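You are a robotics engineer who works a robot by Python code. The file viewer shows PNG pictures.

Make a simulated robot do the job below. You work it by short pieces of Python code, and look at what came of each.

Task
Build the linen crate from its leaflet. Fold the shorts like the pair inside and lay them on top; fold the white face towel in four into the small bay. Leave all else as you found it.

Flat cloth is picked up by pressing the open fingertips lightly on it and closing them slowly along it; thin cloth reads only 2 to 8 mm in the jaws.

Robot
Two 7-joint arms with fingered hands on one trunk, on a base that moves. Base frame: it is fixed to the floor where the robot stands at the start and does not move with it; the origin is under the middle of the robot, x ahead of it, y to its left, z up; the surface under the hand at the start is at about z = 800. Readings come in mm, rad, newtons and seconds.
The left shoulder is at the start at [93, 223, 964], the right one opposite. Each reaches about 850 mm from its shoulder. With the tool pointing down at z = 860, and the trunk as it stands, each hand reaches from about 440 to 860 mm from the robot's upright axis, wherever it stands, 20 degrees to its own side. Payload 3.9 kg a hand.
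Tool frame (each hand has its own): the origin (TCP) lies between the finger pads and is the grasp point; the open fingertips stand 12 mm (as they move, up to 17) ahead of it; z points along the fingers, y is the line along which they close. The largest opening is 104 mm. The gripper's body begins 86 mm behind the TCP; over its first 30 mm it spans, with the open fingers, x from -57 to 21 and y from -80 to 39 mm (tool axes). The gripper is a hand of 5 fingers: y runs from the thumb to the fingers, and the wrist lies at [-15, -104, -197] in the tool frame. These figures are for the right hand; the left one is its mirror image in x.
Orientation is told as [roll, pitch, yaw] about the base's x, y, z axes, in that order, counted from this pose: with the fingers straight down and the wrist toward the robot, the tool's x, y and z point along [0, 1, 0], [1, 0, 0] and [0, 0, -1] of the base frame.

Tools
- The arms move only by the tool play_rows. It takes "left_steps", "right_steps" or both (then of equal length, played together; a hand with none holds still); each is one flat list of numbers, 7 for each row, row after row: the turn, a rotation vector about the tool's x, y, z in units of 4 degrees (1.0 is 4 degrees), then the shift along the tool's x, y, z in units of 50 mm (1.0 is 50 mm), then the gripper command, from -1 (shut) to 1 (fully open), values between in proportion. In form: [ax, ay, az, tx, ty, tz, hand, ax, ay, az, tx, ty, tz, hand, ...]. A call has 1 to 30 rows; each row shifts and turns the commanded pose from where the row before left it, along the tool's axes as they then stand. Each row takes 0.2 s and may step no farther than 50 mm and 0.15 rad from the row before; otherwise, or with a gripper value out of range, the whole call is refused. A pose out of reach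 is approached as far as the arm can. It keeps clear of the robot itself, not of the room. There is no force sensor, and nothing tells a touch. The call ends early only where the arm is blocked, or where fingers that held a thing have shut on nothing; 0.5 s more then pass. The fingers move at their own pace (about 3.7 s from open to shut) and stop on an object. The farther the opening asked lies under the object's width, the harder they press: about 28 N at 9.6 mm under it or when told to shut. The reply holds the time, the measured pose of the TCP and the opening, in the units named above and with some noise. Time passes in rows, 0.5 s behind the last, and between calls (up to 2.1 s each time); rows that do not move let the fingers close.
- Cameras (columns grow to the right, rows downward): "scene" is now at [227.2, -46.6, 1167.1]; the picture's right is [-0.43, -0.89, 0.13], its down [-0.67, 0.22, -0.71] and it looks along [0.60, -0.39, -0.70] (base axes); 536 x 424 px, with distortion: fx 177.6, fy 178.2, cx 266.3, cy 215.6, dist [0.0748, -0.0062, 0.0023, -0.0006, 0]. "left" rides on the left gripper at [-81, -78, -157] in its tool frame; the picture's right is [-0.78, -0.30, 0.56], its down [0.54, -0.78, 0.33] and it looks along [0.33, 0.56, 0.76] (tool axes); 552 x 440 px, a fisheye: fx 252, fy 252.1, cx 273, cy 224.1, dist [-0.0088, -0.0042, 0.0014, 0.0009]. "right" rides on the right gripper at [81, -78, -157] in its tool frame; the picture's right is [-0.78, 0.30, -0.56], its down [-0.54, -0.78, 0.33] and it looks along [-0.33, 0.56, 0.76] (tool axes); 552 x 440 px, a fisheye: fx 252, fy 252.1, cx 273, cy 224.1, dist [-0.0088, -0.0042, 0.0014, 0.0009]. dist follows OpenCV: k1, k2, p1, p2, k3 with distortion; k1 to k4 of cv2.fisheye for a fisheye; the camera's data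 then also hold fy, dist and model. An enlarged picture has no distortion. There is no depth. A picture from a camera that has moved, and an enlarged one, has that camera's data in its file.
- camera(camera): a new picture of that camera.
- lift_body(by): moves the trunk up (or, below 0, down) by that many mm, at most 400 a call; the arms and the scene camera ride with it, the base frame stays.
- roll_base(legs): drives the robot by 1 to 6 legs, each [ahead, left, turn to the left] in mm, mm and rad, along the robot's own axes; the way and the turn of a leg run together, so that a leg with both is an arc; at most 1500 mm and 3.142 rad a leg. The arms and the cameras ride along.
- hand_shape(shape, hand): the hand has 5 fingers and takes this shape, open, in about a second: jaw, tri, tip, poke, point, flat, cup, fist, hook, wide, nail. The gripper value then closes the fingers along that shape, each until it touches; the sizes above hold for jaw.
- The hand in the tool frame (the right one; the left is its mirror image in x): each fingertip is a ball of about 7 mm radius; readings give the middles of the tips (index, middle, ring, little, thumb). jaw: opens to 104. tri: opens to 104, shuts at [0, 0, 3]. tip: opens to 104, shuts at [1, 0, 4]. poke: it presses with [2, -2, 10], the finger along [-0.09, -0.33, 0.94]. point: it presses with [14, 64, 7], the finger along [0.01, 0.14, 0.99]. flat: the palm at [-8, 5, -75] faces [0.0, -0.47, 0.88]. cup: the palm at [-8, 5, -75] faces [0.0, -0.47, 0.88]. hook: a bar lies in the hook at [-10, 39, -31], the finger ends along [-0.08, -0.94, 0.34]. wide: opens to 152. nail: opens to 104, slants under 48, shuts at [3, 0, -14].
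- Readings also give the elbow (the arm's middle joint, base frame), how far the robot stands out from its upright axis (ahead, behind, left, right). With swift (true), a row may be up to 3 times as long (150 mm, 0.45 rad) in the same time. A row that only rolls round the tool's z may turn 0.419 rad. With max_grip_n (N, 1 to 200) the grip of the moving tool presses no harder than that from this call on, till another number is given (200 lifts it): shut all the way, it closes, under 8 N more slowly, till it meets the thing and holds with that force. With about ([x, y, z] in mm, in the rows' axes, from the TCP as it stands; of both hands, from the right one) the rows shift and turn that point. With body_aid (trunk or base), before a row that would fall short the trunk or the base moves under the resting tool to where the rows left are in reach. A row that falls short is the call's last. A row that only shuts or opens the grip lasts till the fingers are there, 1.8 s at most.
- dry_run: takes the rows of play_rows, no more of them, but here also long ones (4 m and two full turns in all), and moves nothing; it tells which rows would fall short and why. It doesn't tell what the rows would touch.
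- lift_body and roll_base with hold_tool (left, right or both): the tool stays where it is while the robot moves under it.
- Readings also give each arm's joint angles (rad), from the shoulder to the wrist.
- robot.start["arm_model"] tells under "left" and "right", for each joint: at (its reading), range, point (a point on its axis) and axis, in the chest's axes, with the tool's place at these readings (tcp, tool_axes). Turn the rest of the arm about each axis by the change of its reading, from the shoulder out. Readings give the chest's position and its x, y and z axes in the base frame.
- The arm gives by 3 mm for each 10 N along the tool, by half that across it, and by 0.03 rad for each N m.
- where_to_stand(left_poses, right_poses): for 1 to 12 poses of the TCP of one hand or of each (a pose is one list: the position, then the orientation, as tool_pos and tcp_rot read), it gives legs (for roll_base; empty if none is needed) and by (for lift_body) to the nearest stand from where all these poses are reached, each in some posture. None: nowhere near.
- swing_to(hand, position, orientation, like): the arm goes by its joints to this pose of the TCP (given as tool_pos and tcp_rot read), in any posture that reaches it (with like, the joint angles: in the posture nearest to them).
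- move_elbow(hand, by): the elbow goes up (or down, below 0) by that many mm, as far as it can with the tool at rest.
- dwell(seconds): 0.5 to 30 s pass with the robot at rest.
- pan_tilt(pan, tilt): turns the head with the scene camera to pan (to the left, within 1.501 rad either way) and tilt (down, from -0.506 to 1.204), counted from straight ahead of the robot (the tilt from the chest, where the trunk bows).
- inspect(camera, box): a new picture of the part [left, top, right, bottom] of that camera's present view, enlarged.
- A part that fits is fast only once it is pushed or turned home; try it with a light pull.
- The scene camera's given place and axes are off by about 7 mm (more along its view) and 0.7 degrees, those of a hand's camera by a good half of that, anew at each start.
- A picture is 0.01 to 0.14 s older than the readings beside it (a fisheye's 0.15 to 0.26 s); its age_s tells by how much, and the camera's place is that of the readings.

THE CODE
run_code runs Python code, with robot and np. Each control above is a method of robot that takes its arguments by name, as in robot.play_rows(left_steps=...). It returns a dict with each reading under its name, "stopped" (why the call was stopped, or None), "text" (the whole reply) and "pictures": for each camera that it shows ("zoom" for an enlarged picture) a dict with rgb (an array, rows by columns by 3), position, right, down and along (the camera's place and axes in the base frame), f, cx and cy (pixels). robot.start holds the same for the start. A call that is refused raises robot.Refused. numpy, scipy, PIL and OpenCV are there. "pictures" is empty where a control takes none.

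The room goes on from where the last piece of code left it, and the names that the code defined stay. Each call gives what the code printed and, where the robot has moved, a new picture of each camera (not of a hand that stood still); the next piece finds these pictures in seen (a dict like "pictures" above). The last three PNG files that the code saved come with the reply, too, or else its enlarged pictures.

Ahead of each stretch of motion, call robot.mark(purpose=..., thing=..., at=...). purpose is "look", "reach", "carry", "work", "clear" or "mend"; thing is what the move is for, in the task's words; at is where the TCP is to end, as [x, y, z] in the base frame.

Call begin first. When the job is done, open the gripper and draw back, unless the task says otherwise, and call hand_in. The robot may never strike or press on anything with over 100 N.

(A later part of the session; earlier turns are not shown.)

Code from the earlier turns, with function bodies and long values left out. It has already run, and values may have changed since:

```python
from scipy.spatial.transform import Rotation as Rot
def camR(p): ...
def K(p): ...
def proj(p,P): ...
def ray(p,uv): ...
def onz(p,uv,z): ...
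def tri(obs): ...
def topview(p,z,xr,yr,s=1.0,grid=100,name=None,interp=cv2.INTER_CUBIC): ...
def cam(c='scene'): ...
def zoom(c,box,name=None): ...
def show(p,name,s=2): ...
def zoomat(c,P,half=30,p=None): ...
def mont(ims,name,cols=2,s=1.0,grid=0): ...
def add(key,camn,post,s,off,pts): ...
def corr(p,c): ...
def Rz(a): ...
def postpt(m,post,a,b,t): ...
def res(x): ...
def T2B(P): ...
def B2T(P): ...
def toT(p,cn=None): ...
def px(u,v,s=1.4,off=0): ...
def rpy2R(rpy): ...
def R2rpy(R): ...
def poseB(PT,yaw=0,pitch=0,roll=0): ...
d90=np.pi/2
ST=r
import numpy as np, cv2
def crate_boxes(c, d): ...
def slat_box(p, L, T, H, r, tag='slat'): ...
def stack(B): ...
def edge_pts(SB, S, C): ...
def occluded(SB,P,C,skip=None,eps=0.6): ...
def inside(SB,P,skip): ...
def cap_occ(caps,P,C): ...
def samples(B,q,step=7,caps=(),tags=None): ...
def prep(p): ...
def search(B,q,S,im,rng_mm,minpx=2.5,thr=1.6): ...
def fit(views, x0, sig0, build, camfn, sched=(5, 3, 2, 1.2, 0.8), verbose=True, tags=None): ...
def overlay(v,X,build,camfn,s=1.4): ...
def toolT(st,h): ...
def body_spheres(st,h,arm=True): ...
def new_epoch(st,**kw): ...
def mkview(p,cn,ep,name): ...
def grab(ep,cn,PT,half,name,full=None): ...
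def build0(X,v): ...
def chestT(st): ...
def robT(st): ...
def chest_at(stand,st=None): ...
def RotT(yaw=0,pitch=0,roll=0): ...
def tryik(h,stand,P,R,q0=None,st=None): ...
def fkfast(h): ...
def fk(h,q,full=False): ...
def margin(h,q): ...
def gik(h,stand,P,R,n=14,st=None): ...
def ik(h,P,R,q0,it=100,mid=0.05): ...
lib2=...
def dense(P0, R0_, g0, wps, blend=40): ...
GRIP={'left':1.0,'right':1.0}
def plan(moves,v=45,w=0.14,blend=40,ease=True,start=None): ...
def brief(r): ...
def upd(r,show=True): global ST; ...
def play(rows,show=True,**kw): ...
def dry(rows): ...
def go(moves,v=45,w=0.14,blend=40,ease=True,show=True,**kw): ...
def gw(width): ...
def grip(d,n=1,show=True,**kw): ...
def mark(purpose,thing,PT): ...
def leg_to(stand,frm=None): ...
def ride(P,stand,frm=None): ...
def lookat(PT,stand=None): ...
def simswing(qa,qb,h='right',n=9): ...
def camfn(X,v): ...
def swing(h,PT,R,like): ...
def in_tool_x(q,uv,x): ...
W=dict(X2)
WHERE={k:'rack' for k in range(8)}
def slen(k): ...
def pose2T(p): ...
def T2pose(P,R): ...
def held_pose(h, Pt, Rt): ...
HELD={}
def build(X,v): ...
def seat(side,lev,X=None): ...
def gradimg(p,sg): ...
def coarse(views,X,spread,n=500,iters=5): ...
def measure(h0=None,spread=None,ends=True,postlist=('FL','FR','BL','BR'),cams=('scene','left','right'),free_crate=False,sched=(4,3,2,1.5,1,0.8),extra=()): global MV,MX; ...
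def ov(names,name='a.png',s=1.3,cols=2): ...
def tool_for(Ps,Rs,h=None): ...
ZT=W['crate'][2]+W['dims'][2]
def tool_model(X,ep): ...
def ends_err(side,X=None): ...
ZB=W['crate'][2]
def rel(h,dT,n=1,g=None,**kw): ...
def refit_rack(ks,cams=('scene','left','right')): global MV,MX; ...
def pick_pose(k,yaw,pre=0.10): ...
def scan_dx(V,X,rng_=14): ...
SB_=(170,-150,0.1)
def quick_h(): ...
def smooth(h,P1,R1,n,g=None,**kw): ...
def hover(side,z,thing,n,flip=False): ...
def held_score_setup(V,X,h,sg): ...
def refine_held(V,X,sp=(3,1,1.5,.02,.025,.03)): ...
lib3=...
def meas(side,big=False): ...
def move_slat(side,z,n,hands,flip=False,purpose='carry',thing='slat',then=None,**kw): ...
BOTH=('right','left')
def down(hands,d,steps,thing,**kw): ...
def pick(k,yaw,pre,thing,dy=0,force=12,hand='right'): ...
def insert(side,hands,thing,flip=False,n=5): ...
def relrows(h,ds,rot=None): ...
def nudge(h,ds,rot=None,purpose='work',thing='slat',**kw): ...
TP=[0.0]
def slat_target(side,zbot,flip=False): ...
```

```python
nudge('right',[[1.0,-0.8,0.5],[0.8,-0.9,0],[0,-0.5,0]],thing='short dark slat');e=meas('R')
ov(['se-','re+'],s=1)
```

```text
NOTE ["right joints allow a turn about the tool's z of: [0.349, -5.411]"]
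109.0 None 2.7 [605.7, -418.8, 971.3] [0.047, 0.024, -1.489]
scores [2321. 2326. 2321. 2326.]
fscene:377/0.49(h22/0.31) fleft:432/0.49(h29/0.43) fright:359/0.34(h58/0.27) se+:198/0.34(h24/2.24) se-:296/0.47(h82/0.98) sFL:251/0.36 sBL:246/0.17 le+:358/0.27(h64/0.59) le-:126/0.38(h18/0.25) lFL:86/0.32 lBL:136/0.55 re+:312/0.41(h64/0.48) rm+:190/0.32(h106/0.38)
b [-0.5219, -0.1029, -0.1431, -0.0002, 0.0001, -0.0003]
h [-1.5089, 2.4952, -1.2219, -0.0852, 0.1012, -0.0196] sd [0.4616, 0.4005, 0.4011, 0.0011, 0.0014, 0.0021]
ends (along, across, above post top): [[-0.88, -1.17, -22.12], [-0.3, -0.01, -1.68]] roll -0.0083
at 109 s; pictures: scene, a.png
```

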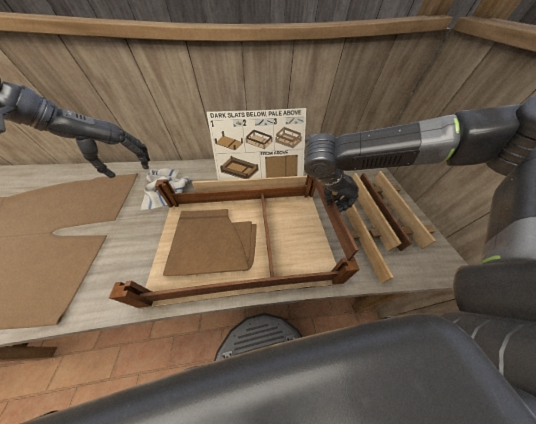

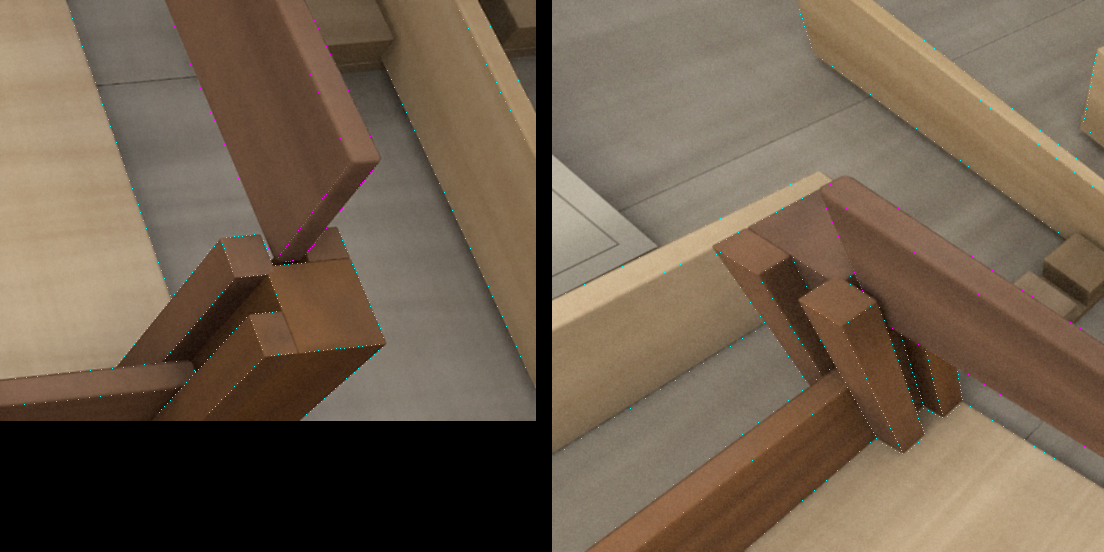

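```python
move_slat('R',ZT-18,3,('right',),purpose='work',thing='short dark slat');e=meas('R')
if e[:,2].max()<-8:
    move_slat('R',ZB-1.5,9,('right',),purpose='work',thing='short dark slat');e=meas('R');print('above base',e[:,2]+ZT-ZB)
brief(ST);ov(['se-','re+'],s=1)
```

```text
NOTE ["right joints allow a turn about the tool's z of: [0.349, -5.411]"]
109.9 None [('right', 2.7, [604.4, -417.7, 965.4])]
scores [2158. 2161. 2158. 2161.]
fscene:359/0.50(h19/0.34) fleft:433/0.48(h29/0.80) fright:357/0.35(h60/0.35) se+:118/0.27(h9/0.06) se-:293/0.37(h76/0.39) sFL:252/0.29 sBL:244/0.18 le+:364/0.33(h64/0.47) le-:124/0.42(h17/1.03) lFL:86/0.32 lBL:121/0.38 re+:298/0.56(h61/0.73) rm+:205/0.32(h107/0.27)
b [-0.3107, -0.5909, -0.1807, -0.0003, 0.0003, -0.0001]
h [-1.0065, 2.3935, -0.2502, -0.0879, 0.115, -0.0206] sd [0.4643, 0.406, 0.423, 0.0011, 0.0017, 0.0021]
ends (along, across, above post top): [[0.61, -0.98, -19.48], [0.65, 0.32, -14.44]] roll -0.0021
NOTE ["right joints allow a turn about the tool's z of: [0.349, -2.094]"]
112.0 None [('right', 2.9, [603.2, -417.4, 858.3])]
scores [1999. 1996. 1999. 1999.]
fscene:303/0.50(h8/0.34) fleft:452/0.49(h24/0.71) fright:348/0.33(h49/0.28) se-:324/0.51(h27/0.40) sFL:255/0.27 sBL:246/0.17 le+:399/0.32(h59/0.55) le-:218/0.38(h27/0.18) lFL:87/0.28 lBL:135/0.49 re+:189/0.44(h45/0.28) rm+:107/0.27(h107/0.27)
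b [-0.2449, -0.7935, -0.1351, -0.0001, -0.0, -0.0006]
h [-0.9356, 2.2144, -0.2227, -0.0882, 0.1165, -0.0227] sd [0.648, 0.4291, 0.4063, 0.0014, 0.0016, 0.0021]
ends (along, across, above post top): [[-0.03, -1.24, -124.17], [-0.03, -0.29, -123.98]] roll 0.0056
above base [0.7  0.89]
t=112.0 stop=None rob=[163.611, -151.637, 0.097]
 l P=[666.2, 153.9, 1095.0] rpy=[0.005, 0.0, -1.104] w=61.5 q=[1.82, 0.92, -1.65, 1.38, 2.13, -1.22, -0.8] el=[344.0, 340.0, 1253.0]
 r P=[603.2, -417.4, 858.3] rpy=[0.117, 0.007, -1.485] w=2.9 q=[1.6, 0.79, -2.1, 1.95, 1.07, -1.66, 2.89] el=[467.0, -570.0, 1199.0]
at 112 s; pictures: scene, right, a.png
```

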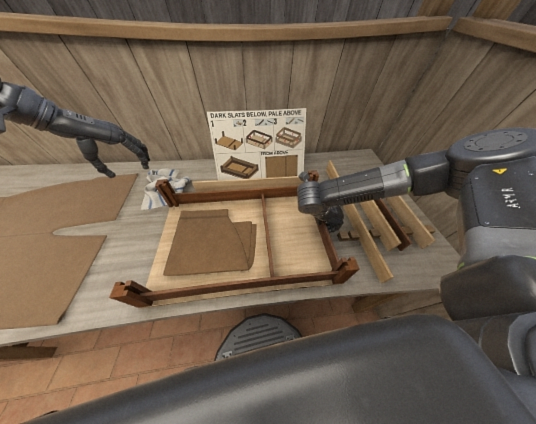

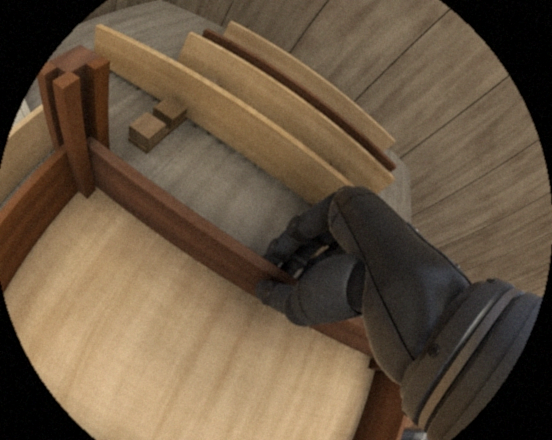

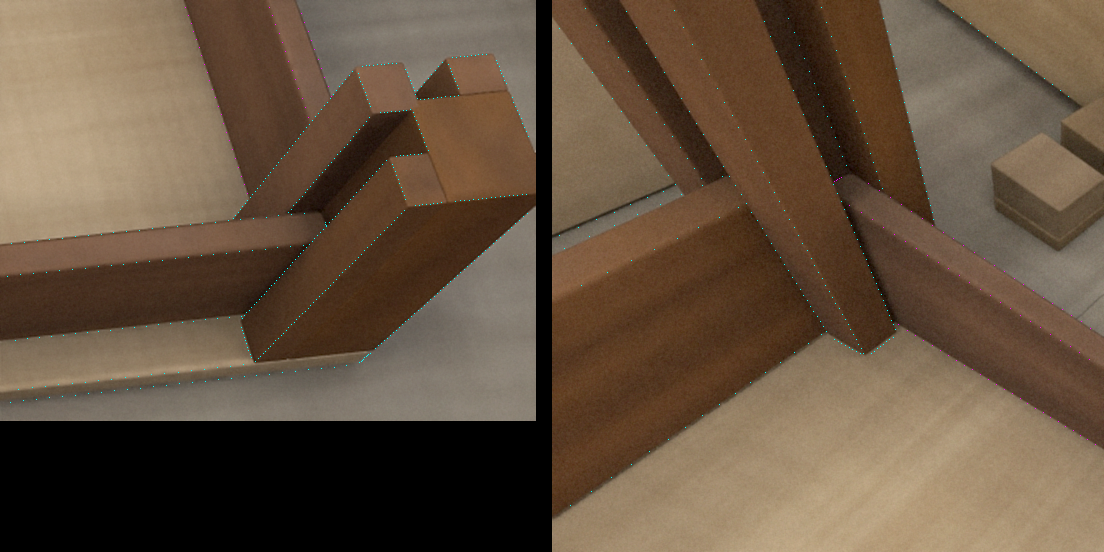

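```python
lib2=lib2.replace("n=int(np.ceil(tot+1.0));wt=np.ones(n);wt[0]=wt[-1]=0.5","k=RAMP[0];n=max(int(np.ceil(tot+k)),2*k);wt=np.ones(n);wt[:k]=np.arange(1,k+1)/(k+1);wt[n-k:]=np.arange(k,0,-1)/(k+1)").replace("GRIP={'left':1.0,'right':1.0}","")
RAMP=[2];exec(lib2)
SC=(170,-40,0.25)
q=np.array(ST['right_joint angles'])
for stand,P,y in [(SB_,[669,-676,860],-d90+.05),(SB_,[669,-676,1020],-d90),(SB_,[660,-350,1020],0),(SB_,[650,-150,1020],0.9),(SB_,ride([601,175,1010],SB_,SC),d90+.1-.15),(SC,[601,175,1000],d90+.1),(SC,[601,175,860],d90+.1)]:
    q,ep,er,el,w=tryik('right',stand,P,RotT(y),q);print(np.round(P),q,round(ep,1),round(er,3),el.round())
print('left rides to',ride(toolT(ST,'left')[0],SC))
mark('clear','short dark slat',[603,-417,960])
grip({'right':gw(19)},show=False);WHERE[7]=('R',0)
Pr,Rr=toolT(ST,'right')
G,Rg=pick_pose(4,-d90,0.05);print(G)
mark('reach','last short dark slat',G+[0,0,40])
go({'right':[([Pr[0],Pr[1],950],),([G[0],G[1],945],Rg),(G+[0,0,40],)]},blend=[45,35])
refit_rack([4,3])
```

```text
[ 669 -676  860] [ 1.24  1.17 -1.56  1.4   0.87 -1.47  2.  ] 0.0 0.0 [ 373. -649. 1158.]
[ 669 -676 1020] [ 1.62  1.24 -1.58  1.5   0.96 -1.8   1.85] 0.0 0.0 [ 364. -658. 1211.]
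[ 660 -350 1020] [ 1.54  1.08 -1.47  2.11  0.99 -1.36  1.18] 0.0 0.0 [ 408. -629. 1200.]
[ 650 -150 1020] [ 1.47  0.65 -1.39  1.86  1.25 -1.11  0.44] 0.0 0.0 [ 497. -525. 1179.]
[ 628.   -2. 1010.] [ 1.42  0.21 -1.32  1.43  1.53 -1.13 -0.27] 0.0 0.0 [ 533. -387. 1156.]
[ 601  175 1000] [ 1.38  0.21 -1.3   1.43  1.5  -1.14 -0.27] 0.0 0.0 [ 562. -219. 1144.]
[601 175 860] [ 1.11  0.17 -1.32  1.31  1.33 -0.99 -0.43] 0.0 0.0 [ 534. -216. 1061.]
left rides to [ 620.38  338.3  1095.  ]
NOTE ["right joints allow a turn about the tool's z of: [0.349, -2.094]"]
[ 669.39 -675.45  858.15]
NOTE ["right joints allow a turn about the tool's z of: [1.396, -1.396]"]
t=116.3 stop=None rob=[163.611, -151.637, 0.097]
 l P=[666.8, 152.4, 1095.1] rpy=[0.005, 0.002, -1.104] w=61.5 q=[1.82, 0.93, -1.65, 1.38, 2.13, -1.22, -0.8] el=[343.0, 340.0, 1254.0]
 r P=[670.5, -676.3, 897.7] rpy=[0.0, 0.0, -1.517] w=18.5 q=[1.73, 1.15, -2.13, 1.44, 1.07, -1.4, 2.06] el=[381.0, -649.0, 1217.0]
b [-0.259, -0.293, -0.087, -0.0, -0.0, -0.0]
0 [868.892, -183.961, 832.869, 1.551, 0.001, 0.013]
1 [671.929, -556.3, 840.848, -0.001, -0.001, -0.009]
3 [671.808, -638.292, 840.961, 0.001, -0.001, 0.111]
4 [668.867, -676.655, 840.674, 0.001, 0.0, -0.006]
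6 [671.74, -757.412, 841.656, 0.002, -0.002, 0.115]
at 116 s; pictures: scene, right, 733_zoom.png, 734_zoom.png, 735_zoom.png
```

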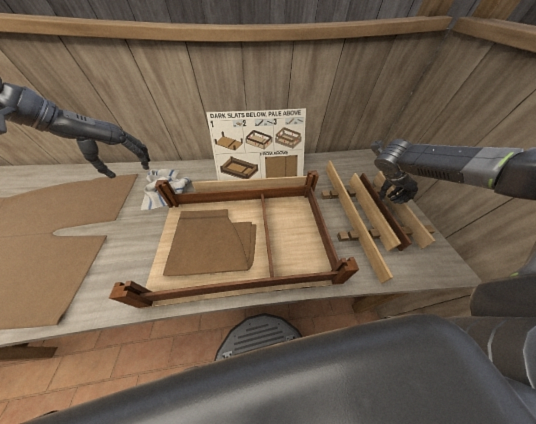

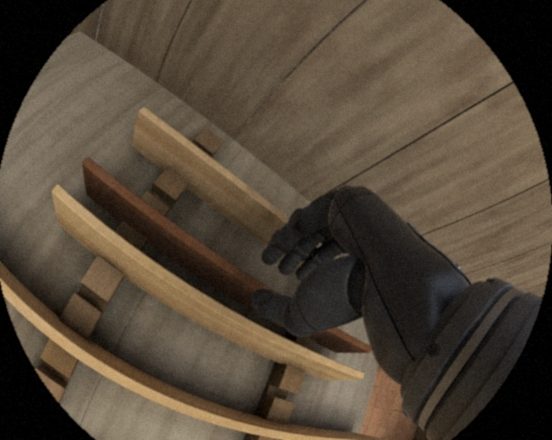

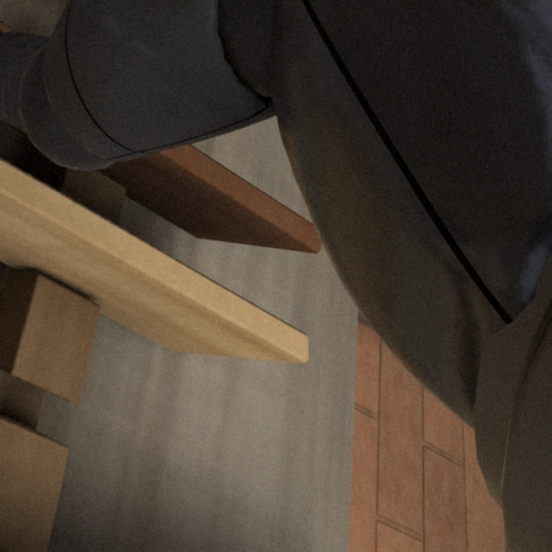

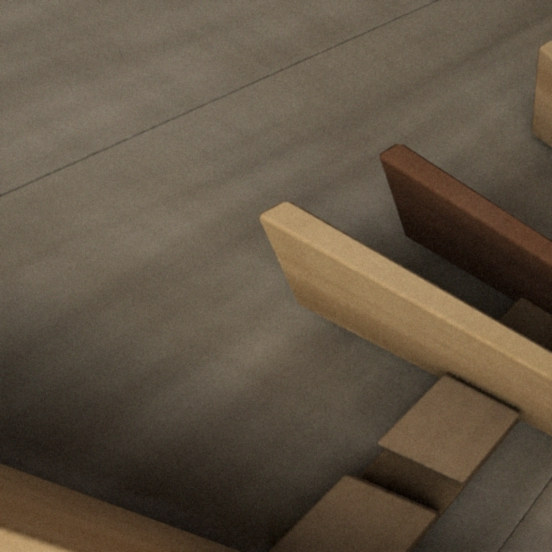

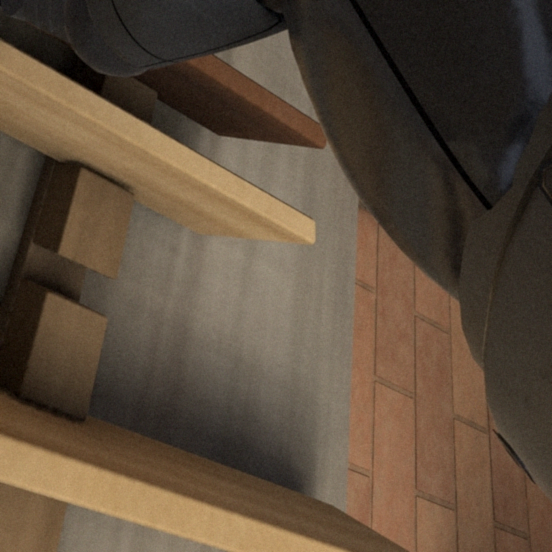

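```python
pick(4,-d90,0.05,'last short dark slat',dy=-2)
HELD['h']=np.array([-1,1.5,-3.3,-0.12,0.03,0.01])
P,R=toolT(ST,'right');now=robT(ST)
Ph,Rh=tool_for(*slat_target('L',ZT+22,True))
Pn=ride(Ph,now,SC);Rn=Rz(now[2]-SC[2])@Rh
mark('carry','last short dark slat',Ph)
RAMP[0]=3
rows,_=plan({'right':[(P+[0,0,70],),(P+[0,0,158],),((P+Pn)/2*[1,1,0]+[0,0,1018],RotT(0.0)),(Pn,Rn)]},v=[24,42,45,45],w=0.14,blend=[0,60,60])
RAMP[0]=2
dry(rows);r=play(rows);print(ST['right_fingertips'])
if not r['stopped']:
    upd(robot.roll_base(legs=[leg_to(SC)]))
    e=meas('L',True);print(list(MV));ov(['se-','se+','re+','le+'],s=1)
```

```text
NOTE ["right joints allow a turn about the tool's z of: [1.222, -1.222]"]
NOTE ["right joints allow a turn about the tool's z of: [1.222, -1.222]"]
119.3 None 1.5 [[4.8, 8.4, 3.9], [-11.4, 8.1, 3.8], [-27.7, 5.5, 0.4], [-42.4, 3.9, -13.1], [0.0, -11.1, 1.9]]
DRY 30 every row is in reach
right fingertips at the last pose, as now bent (base frame): [[584.0, -210.0, 1003.0], [599.0, -216.0, 1004.0], [614.0, -224.0, 1006.0], [627.0, -232.0, 1019.0], [581.0, -229.0, 1005.0]]
NOTE ["right joints allow a turn about the tool's z of: [2.793, -1.222]"]
t=126.4 stop=None rob=[163.611, -151.637, 0.097]
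 l P=[666.8, 154.1, 1094.5] rpy=[0.003, 0.0, -1.106] w=61.5 q=[1.82, 0.93, -1.65, 1.39, 2.13, -1.22, -0.79] el=[343.0, 340.0, 1253.0]
 r P=[625.7, -1.9, 1007.0] rpy=[0.03, -0.016, 1.529] w=2.3 q=[1.64, 0.22, -1.65, 1.4, 1.86, -0.89, -0.34] el=[530.0, -395.0, 1220.0]
[[6.3, 8.9, 4.5], [-11.4, 8.1, 3.8], [-27.0, 6.7, 0.9], [-43.7, 4.2, -13.6], [0.0, -10.4, 3.7]]
t=128.3 stop=None rob=[173.828, -42.981, 0.244]
 l P=[622.3, 336.3, 1094.9] rpy=[0.005, 0.0, -0.955] w=61.5 q=[1.82, 0.93, -1.65, 1.39, 2.13, -1.22, -0.79] el=[274.0, 472.0, 1253.0]
 r P=[605.0, 175.3, 1007.1] rpy=[0.026, -0.012, 1.68] w=2.3 q=[1.64, 0.22, -1.65, 1.4, 1.86, -0.88, -0.34] el=[570.0, -227.0, 1221.0]
scores [4072. 4072. 4072. 4072.]
fscene:225/0.47(h20/0.54) fleft:281/0.40(h61/0.40) fright:193/0.35(h59/0.20) se+:210/0.20(h63/0.28) se-:106/0.15(h3/1.66) sFL:283/0.38(h24/0.41) le+:278/0.38(h45/0.38) le-:279/0.37(h109/0.32) lFL:326/0.38(h57/0.30) lFR:134/0.62 re+:207/0.39(h60/0.23) rm+:144/0.60(h100/0.51) rFL:210/0.44(h55/0.16)
b [-0.7933, 2.8018, -0.4421, -0.0005, 0.0, 0.0001]
h [-1.4259, 0.4355, -4.4168, -0.0937, -0.0133, 0.0161] sd [0.4068, 0.4073, 0.335, 0.001, 0.0011, 0.0016]
ends (along, across, above post top): [[2.74, -0.01, 27.45], [2.4, 5.34, 12.83]] roll 0.0077
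['fscene', 'fleft', 'fright', 'se+', 'se-', 'sFL', 'le+', 'le-', 'lFL', 'lFR', 're+', 'rm+', 'rFL']
at 128 s; pictures: scene, right, left, a.png
```

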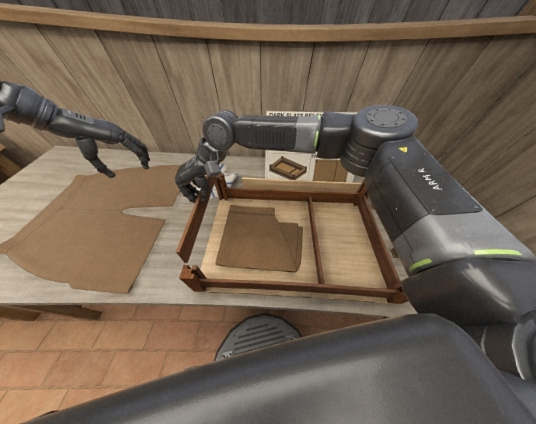

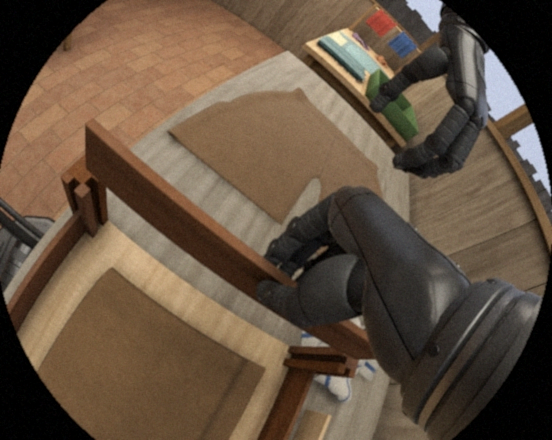

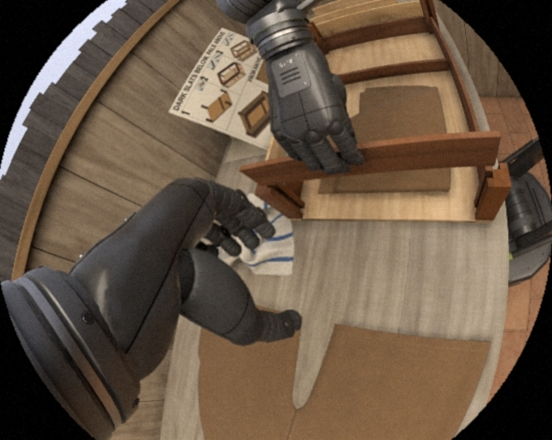

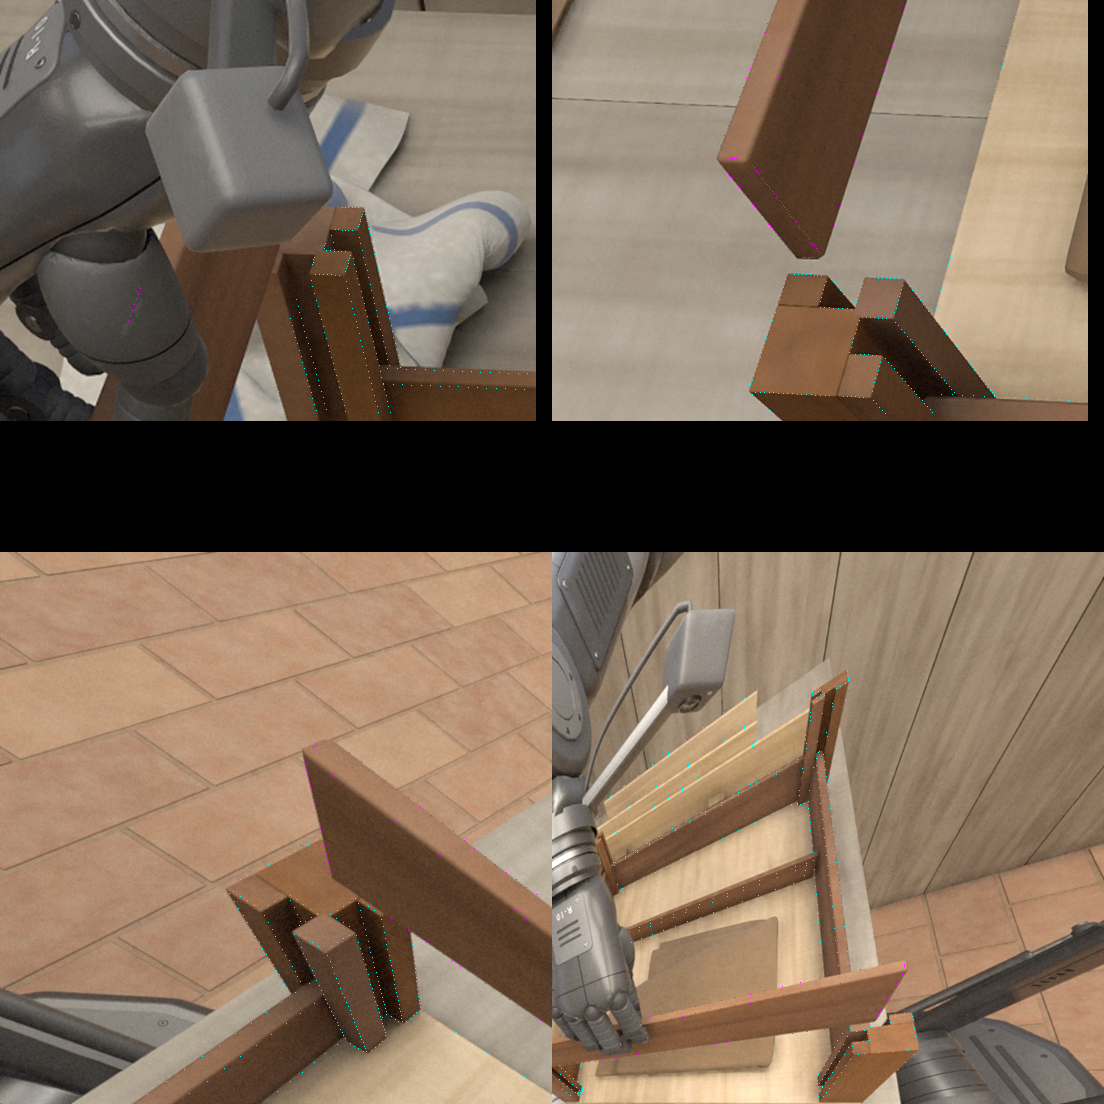

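```python
def insert(side,hands,thing,flip=False,n=6,z=2.5):
    move_slat(side,ZT+z,n,hands,flip,thing=thing);e=meas(side)
    if np.abs(e[:,1]).max()<2.0 and np.abs(e[:,0]).max()<1.6:
        move_slat(side,ZT+0.5,1,hands,flip,purpose='work',thing=thing,then=[-3,-4]);e=meas(side)
    return e
e=insert('L',('right',),'last short dark slat',True);ov(['se+','re+'],s=1)
```

```text
NOTE ["right joints allow a turn about the tool's z of: [2.793, -1.396]"]
130.7 None [('right', 3.4, [600.7, 171.8, 990.7])]
scores [3171. 3171. 3171. 3171.]
fscene:214/0.43(h20/0.57) fleft:273/0.41(h56/0.39) fright:195/0.41(h62/0.24) se+:238/0.31(h70/0.27) se-:103/0.20(h1/0.48) le+:304/0.39(h50/0.26) le-:302/0.37(h106/0.36) lFR:133/0.66 re+:191/0.34(h58/0.22) rm+:142/0.38(h101/0.26)
b [-0.2762, 0.4747, -0.3355, 0.0003, 0.0002, -0.0006]
h [-0.4682, 0.1192, -4.7479, -0.1035, -0.0086, 0.0305] sd [0.4146, 0.4176, 0.3476, 0.001, 0.0012, 0.0017]
ends (along, across, above post top): [[-0.11, -1.81, 3.66], [-0.13, -4.76, 3.84]] roll 0.0132
at 131 s; pictures: scene, right, a.png
```

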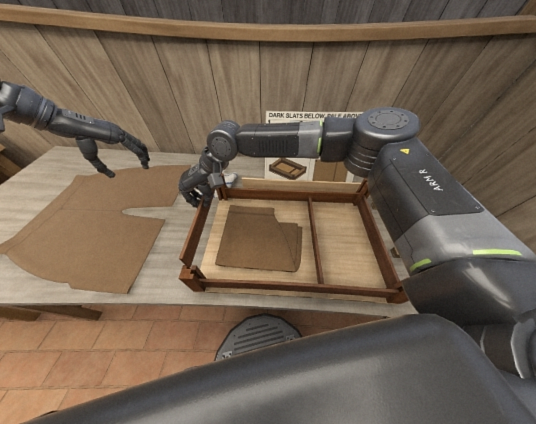

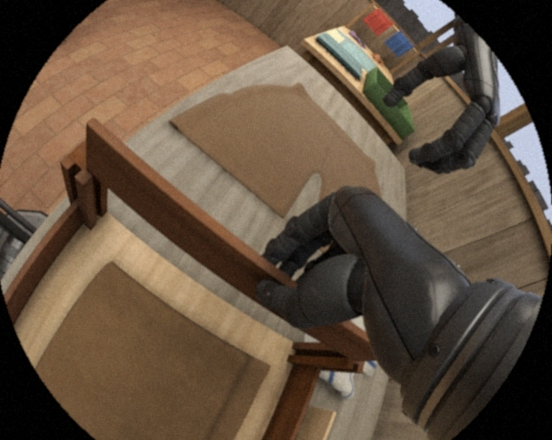

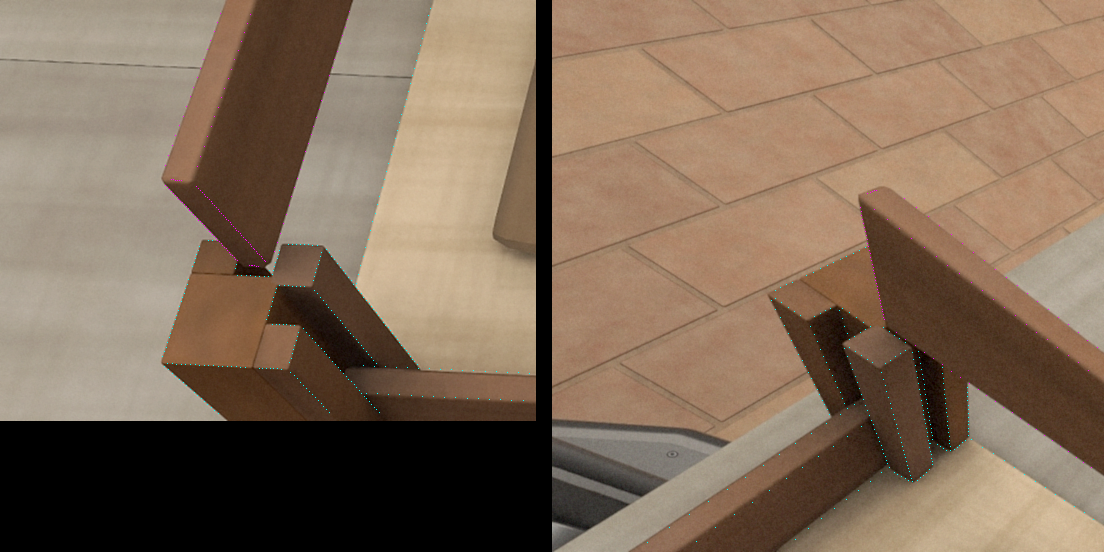

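```python
e=insert('L',('right',),'last short dark slat',True,n=3,z=2);ov(['se+','re+'],s=1)
```

```text
NOTE ["right joints allow a turn about the tool's z of: [2.793, -1.396]"]
131.7 None [('right', 3.4, [600.6, 175.4, 988.1])]
scores [3188. 3188. 3188. 3188.]
fscene:207/0.41(h20/0.74) fleft:274/0.43(h56/0.44) fright:199/0.38(h62/0.22) se+:235/0.42(h68/1.14) se-:104/0.22(h1/1.29) le+:309/0.39(h48/0.23) le-:289/0.33(h104/0.29) lFR:132/0.61 re+:197/0.44(h59/0.26) rm+:125/0.36(h101/0.37)
b [-0.4516, -0.1263, -0.0486, 0.0001, 0.0003, -0.0016]
h [0.2319, 0.7428, -4.1857, -0.1095, -0.0035, 0.0339] sd [0.4154, 0.4203, 0.3513, 0.001, 0.0013, 0.002]
ends (along, across, above post top): [[-0.16, 0.8, -0.19], [-0.19, -1.54, 4.04]] roll 0.001
NOTE ["right joints allow a turn about the tool's z of: [2.793, -1.396]"]
132.7 None [('right', 3.4, [600.6, 175.7, 980.3])]
scores [3121. 3121. 3121. 3121.]
fscene:202/0.44(h18/0.60) fleft:271/0.40(h56/0.40) fright:191/0.37(h62/0.25) se+:235/0.31(h63/0.27) se-:104/0.20(h2/2.41) le+:309/0.32(h51/0.23) le-:299/0.44(h101/0.43) lFR:132/0.65 re+:197/0.25(h59/0.25) rm+:141/0.31(h101/0.24)
b [-0.341, 0.2555, -0.0694, 0.0002, 0.0004, -0.0003]
h [-0.2329, 0.4401, -3.6172, -0.1049, -0.0074, 0.0306] sd [0.4145, 0.4163, 0.3489, 0.001, 0.0013, 0.0018]
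ends (along, across, above post top): [[-0.73, 0.77, -4.56], [-0.73, 0.7, -6.0]] roll -0.0012
at 133 s; pictures: scene, right, a.png
```

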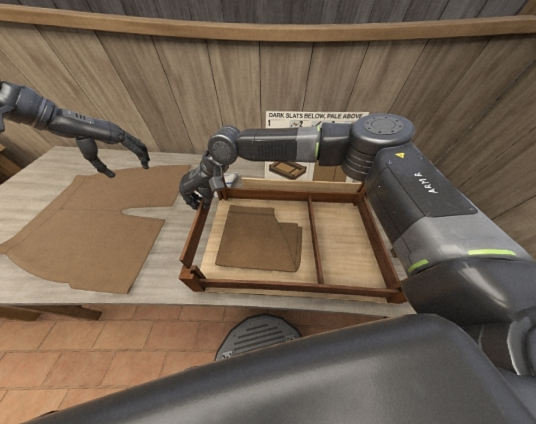

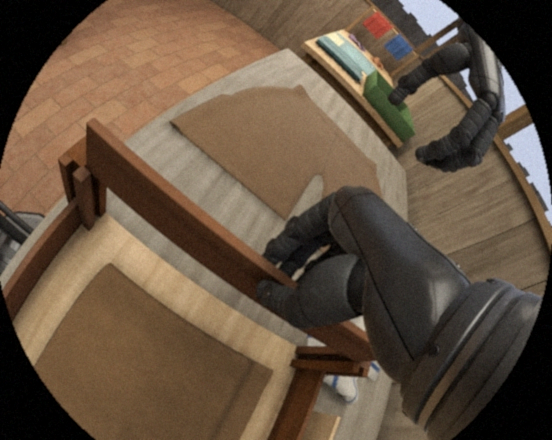

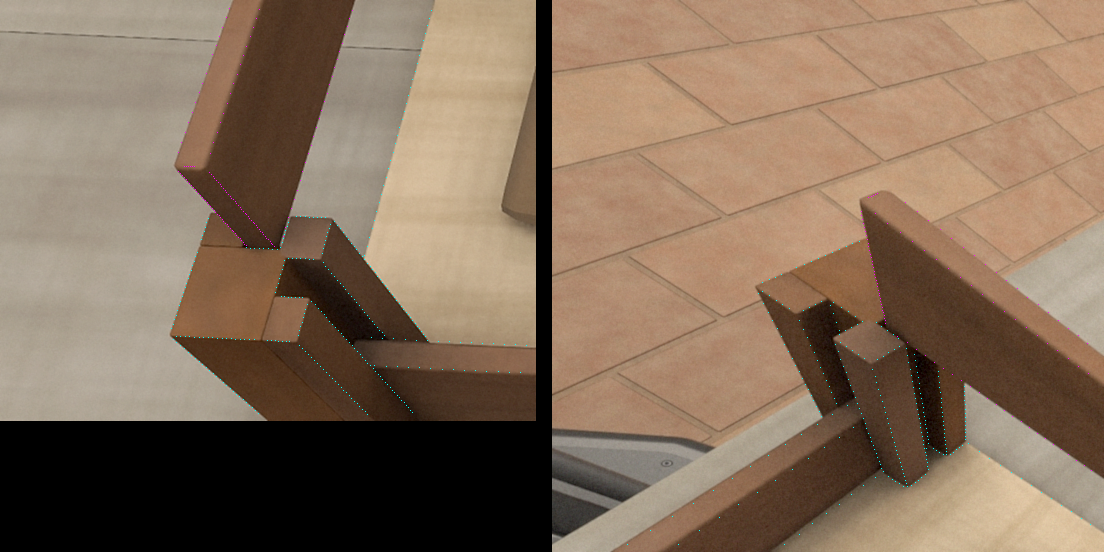

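```python
move_slat('L',ZB-1.5,10,('right',),True,purpose='work',thing='last short dark slat');e=meas('L');print('above base',e[:,2]+ZT-ZB)
assert (e[:,2]+ZT-ZB).max()<3
mark('clear','last short dark slat',[600,175,990])
grip({'right':gw(24)},show=False);WHERE[4]=('L',0)
SD_=(195,-160,0.0);now=robT(ST)
s0=W['s0'];P0_,R0s=pose2T(s0);ya=s0[3]-d90
GR=P0_+R0s@[-152,0,17];GL=P0_+R0s@[163,0,17];print(GR,GL)
RR=RotT(ya+0.08);RL=RotT(ya-0.08)
Pr,Rr=toolT(ST,'right');Pl,Rl=toolT(ST,'left');Dz=Rz(now[2]-SD_[2])
a=ride([GR[0]-15,GR[1],985],now,SD_);b=ride([GL[0]-15,GL[1],985],now,SD_);print(a,b)
mark('reach','long pale slat behind the crate',GR+[0,0,45])
rows,_=plan({'right':[([Pr[0],Pr[1]-5,990],),(a,Dz@RR,gw(30))],'left':[(Pl+[15,-10,-5],),(b,Dz@RL,gw(30))]},blend=60)
dry(rows);r=play(rows)
if not r['stopped']:
    r=upd(robot.roll_base(legs=[leg_to(SD_)]))
    go({'right':[(GR+[0,0,45],RR)],'left':[(GL+[0,0,45],RL)]},v=30)
    refit_rack([0])
```

```text
NOTE ["right joints allow a turn about the tool's z of: [0.0, -1.047]"]
135.3 None [('right', 2.1, [600.9, 175.5, 861.2])]
scores [2249. 2263. 2282. 2282.]
fscene:145/0.43(h10/0.46) fleft:280/0.51(h32/0.58) fright:151/0.30(h51/0.22) se+:321/0.47(h24/0.91) le+:146/0.31(h27/0.31) le-:291/0.40(h67/0.42) lFR:135/0.53 re+:153/0.45(h36/0.23) rm+:103/0.31(h103/0.31)
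b [-0.7731, -0.1214, 0.1135, 0.0001, -0.0003, -0.0009]
h [4.6514, 0.4112, -3.8405, -0.1037, -0.0056, 0.0257] sd [0.8141, 0.4451, 0.4803, 0.0012, 0.0024, 0.002]
ends (along, across, above post top): [[-5.52, -0.09, -124.18], [-5.52, 0.09, -124.81]] roll -0.0079
above base [0.68 0.05]
NOTE ["right joints allow a turn about the tool's z of: [0.0, -1.047]"]
[ 866.1  -335.92  850.01] [872.34 -20.98 849.71]
[853.03 -57.07 985.  ] [783.77 250.22 985.  ]
DRY 15 every row is in reach
left fingertips at the last pose, as now bent (base frame): [[856.0, -52.0, 981.0], [860.0, -36.0, 982.0], [863.0, -19.0, 986.0], [868.0, -5.0, 998.0], [784.0, -31.0, 983.0]]
right fingertips at the last pose, as now bent (base frame): [[801.0, -343.0, 982.0], [799.0, -360.0, 982.0], [798.0, -376.0, 986.0], [800.0, -392.0, 998.0], [761.0, -347.0, 982.0]]
NOTE ["left joints allow a turn about the tool's z of: [1.047, -1.222]", "right joints allow a turn about the tool's z of: [1.396, -1.222]"]
t=141.1 stop=None rob=[173.897, -43.169, 0.242]
 l P=[783.9, 249.0, 985.5] rpy=[-0.002, 0.003, 0.146] w=29.8 q=[1.8, 0.39, -2.04, 1.18, 1.42, -0.8, 0.85] el=[404.0, 359.0, 1260.0]
 r P=[852.8, -56.7, 985.6] rpy=[-0.003, 0.002, 0.31] w=28.1 q=[1.76, 0.52, -1.95, 1.25, 1.32, -0.85, 0.84] el=[561.0, -326.0, 1248.0]
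t=143.0 stop=None rob=[190.195, -150.887, 0.008]
 l P=[856.8, -20.2, 986.0] rpy=[-0.002, 0.003, -0.094] w=30.0 q=[1.8, 0.39, -2.04, 1.18, 1.42, -0.8, 0.85] el=[514.0, 177.0, 1261.0]
 r P=[851.7, -332.5, 985.0] rpy=[-0.002, 0.002, 0.064] w=28.3 q=[1.76, 0.52, -1.95, 1.25, 1.32, -0.86, 0.85] el=[504.0, -525.0, 1248.0]
NOTE ["left joints allow a turn about the tool's z of: [0.873, -1.047]", "right joints allow a turn about the tool's z of: [1.222, -0.873]"]
t=144.8 stop=None rob=[190.254, -150.759, 0.008]
 l P=[872.4, -21.2, 894.8] rpy=[-0.002, 0.003, -0.094] w=30.0 q=[1.61, 0.31, -2.06, 1.0, 1.36, -0.67, 0.84] el=[527.0, 152.0, 1204.0]
 r P=[866.1, -335.7, 894.6] rpy=[-0.002, 0.002, 0.064] w=28.3 q=[1.59, 0.45, -1.97, 1.09, 1.25, -0.7, 0.86] el=[516.0, -505.0, 1197.0]
b [0.177, 0.118, -0.461, -0.001, -0.0, -0.001]
0 [868.437, -186.734, 832.324, 1.555, 0.002, 0.009]
1 [672.356, -556.779, 840.817, -0.001, -0.001, -0.011]
3 [672.564, -639.363, 841.007, 0.001, -0.001, 0.119]
6 [671.864, -757.308, 841.657, 0.003, -0.002, 0.115]
at 145 s; pictures: scene, right, left, 813_zoom.png, 815_zoom.png, 816_zoom.png
```

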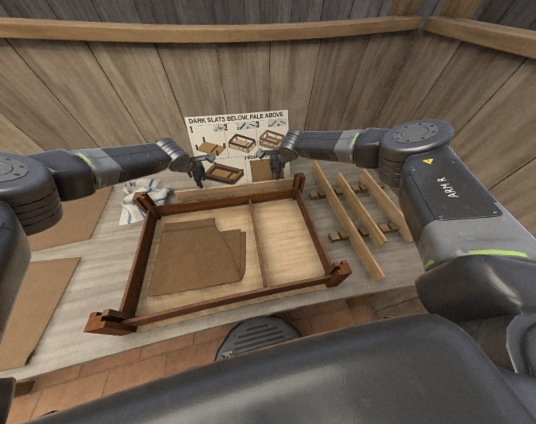

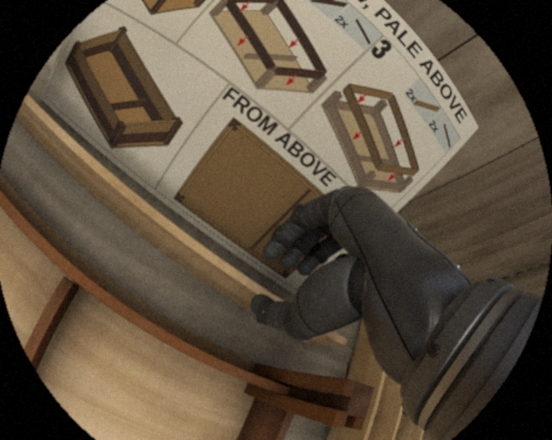

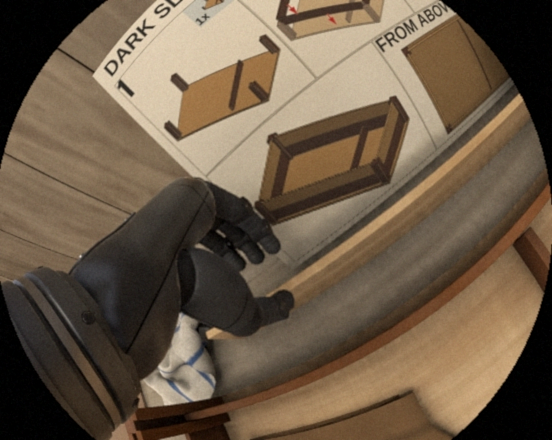

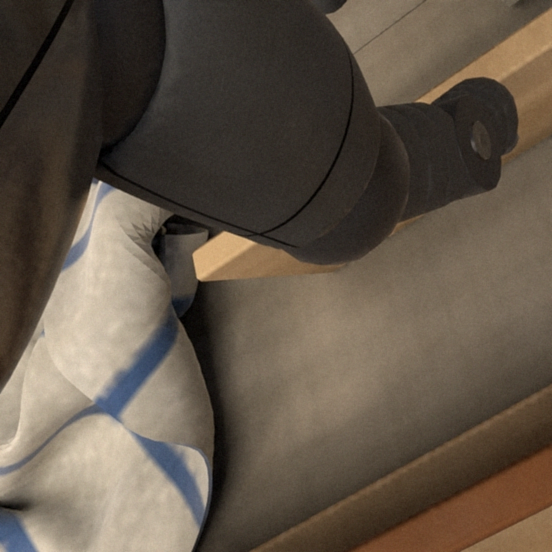

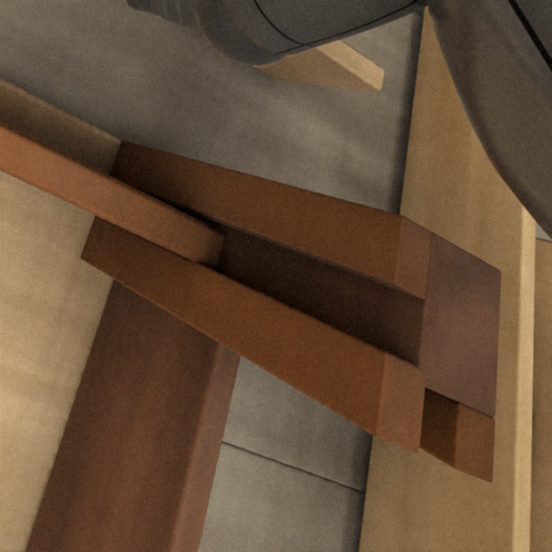

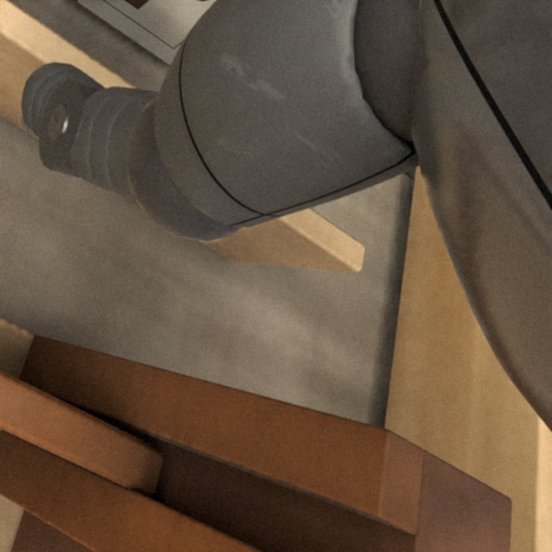

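```python
qr=toT(cam('right'),'right');ql=toT(cam('left'),'left')
print(onz(qr,[(160,200),(230,255)],805),onz(ql,[(300,262),(445,148)],805))
print('top corner',tri([(toT(cam('scene'),'scene'),(288,110)),(qr,(479,126))]))
```

```text
[[ 909.62 -223.07  805.  ]
 [ 905.7  -321.83  805.  ]] [[ 911.36  -13.44  805.  ]
 [ 910.14 -226.52  805.  ]]
top corner (array([1053.94, -420.98, 1069.59]), [1.4531059243336866, 1.4531059243336755])
at 145 s; pictures: none, as the robot has not moved
```

```python
lib3=lib3.replace("Rs@np.array([0,0,-13.]),Rs","Rs@np.array([HELD.get('off',0),0,-13.]),Rs").replace("pts+=[('m+',P+R@[L/4,0,0]),('m-',P+R@[-L/4,0,0])]","pts+=[('m+',P+R@[min(130-HELD.get('off',0),L/4),0,0])]").replace("if n[0]=='m' and cn!=HELD.get('hand'): continue","if n[0]=='m' and cn=='scene': continue")
exec(lib3)
def tool_for(Ps,Rs,h=None):
    h=HELD['h'] if h is None else h
    F=Rs@Rot.from_euler('ZYX',h[3:6]).as_matrix().T
    Pt=Ps-Rs@np.array([HELD.get('off',0),0,-13.])-F@h[:3];Rt=F@np.diag([1,-1,-1.])
    b=W['blast'];Rb=Rot.from_rotvec(b[3:]).as_matrix();o=np.array([600,-120,850.])
    return o+Rb.T@(Pt-b[:3]-o),Rb.T@Rt
def h_from(Ps,Rs):
    Pt,Rt=toolT(ST,HELD['hand']);F=Rt@np.diag([1,-1,-1.])
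    return np.r_[F.T@(Ps-Rs@np.array([HELD.get('off',0),0,-13.])-Pt),Rot.from_matrix(F.T@Rs).as_euler('ZYX')]
P0_,R0s=pose2T(W['s0'])
GR=P0_+R0s@[-149,0,17];GL=P0_+R0s@[166,0,17];GR[2]=GL[2]=849.5
mark('reach','long pale slat',GR)
go({'right':[(GR,RR,gw(24))],'left':[(GL,RL,gw(24))]},v=22,show=False)
r=grip({'right':-1,'left':-1},max_grip_n=12);print(r['left_fingertips'],r['right_fingertips'])
WHERE[0]='held';HELD.update(hand='right',off=149.);HELD['h']=h_from(P0_,R0s);print(HELD['h'])
def both_path(poses):
    Pc,Rc_=held_pose(HELD['h'],*toolT(ST,HELD['hand']));mv={}
    for h in BOTH:
        P,R=toolT(ST,h);mv[h]=[(Pd+Rd@Rc_.T@(P-Pc),Rd@Rc_.T@R) for Pd,Rd in poses]
    return mv
Pd,Rd=slat_target('B',ZT+8)
mv=both_path([(np.r_[P0_[:2],ZT+30+22],R0s),(Pd+[0,0,14],Rd),(Pd,Rd)])
mark('carry','long pale slat',mv['right'][-1][0])
rows,_=plan(mv,v=[32,28,10],blend=[22,12]);dry(rows);play(rows)
e=meas('B');print(list(MV));ov(['se-','se+','re-','le+'],s=1)
```

```text
NOTE ["left joints allow a turn about the tool's z of: [0.175, -1.047]", "right joints allow a turn about the tool's z of: [1.222, -0.175]"]
NOTE ["left joints allow a turn about the tool's z of: [0.175, -1.047]", "right joints allow a turn about the tool's z of: [1.222, -0.175]"]
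t=149.4 stop=None rob=[190.254, -150.759, 0.008]
 l P=[872.2, -20.3, 849.4] rpy=[0.005, -0.005, -0.104] w=1.5 q=[1.52, 0.28, -2.06, 0.93, 1.3, -0.6, 0.86] el=[527.0, 143.0, 1174.0]
 r P=[866.6, -337.1, 850.0] rpy=[0.005, 0.0, 0.058] w=4.4 q=[1.49, 0.42, -1.97, 1.02, 1.21, -0.64, 0.87] el=[518.0, -495.0, 1169.0]
[[-6.5, 9.8, 3.9], [11.5, 7.7, 3.9], [27.6, 6.7, 1.4], [43.9, 4.9, -12.0], [-1.0, -11.2, 3.1]] [[6.4, 7.9, 4.6], [-10.5, 7.3, 4.1], [-28.5, 6.1, 1.1], [-41.9, 4.8, -12.4], [-0.5, -10.9, 3.1]]
[ 1.37  0.34 -4.32 -0.07  0.01  0.01]
DRY 12 every row is in reach
left fingertips at the last pose, as now bent (base frame): [[765.0, -241.0, 990.0], [771.0, -225.0, 991.0], [776.0, -209.0, 994.0], [782.0, -194.0, 1007.0], [749.0, -227.0, 991.0]]
right fingertips at the last pose, as now bent (base frame): [[659.0, -523.0, 990.0], [653.0, -539.0, 990.0], [648.0, -555.0, 993.0], [643.0, -568.0, 1006.0], [639.0, -524.0, 991.0]]
NOTE ["left joints allow a turn about the tool's z of: [1.745, -2.094]", "right joints allow a turn about the tool's z of: [1.92, -1.745]"]
t=152.3 stop=None rob=[190.254, -150.759, 0.008]
 l P=[792.1, 47.0, 994.2] rpy=[0.005, -0.01, -0.088] w=1.9 q=[1.9, 0.67, -2.09, 1.57, 1.25, -0.81, 1.0] el=[465.0, 260.0, 1280.0]
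 r P=[791.9, -269.2, 993.7] rpy=[0.004, -0.01, 0.074] w=3.8 q=[1.81, 0.52, -1.95, 1.54, 1.16, -0.96, 1.17] el=[501.0, -524.0, 1265.0]
scores [2506. 2505. 2506. 2505.]
fscene:408/0.50(h34/0.49) fleft:192/0.31(h67/0.28) fright:215/0.33(h69/0.25) se+:232/0.37(h80/0.34) se-:327/0.30(h91/0.36) sFL:248/0.47 sFR:293/0.48 lm+:89/0.29(h52/0.28) rm+:163/0.31(h89/0.38)
b [0.2277, -0.6337, 0.0562, -0.0003, 0.0001, 0.001]
h [1.1587, 2.1536, -4.1006, -0.0794, 0.0005, 0.0027] sd [0.6404, 0.4767, 0.5107, 0.0016, 0.0016, 0.0023]
ends (along, across, above post top): [[0.73, -0.57, 9.42], [0.74, 2.02, 7.17]] roll 0.0068
['fscene', 'fleft', 'fright', 'se+', 'se-', 'sFL', 'sFR', 'lm+', 'rm+']
at 152 s; pictures: scene, right, left, a.png
```

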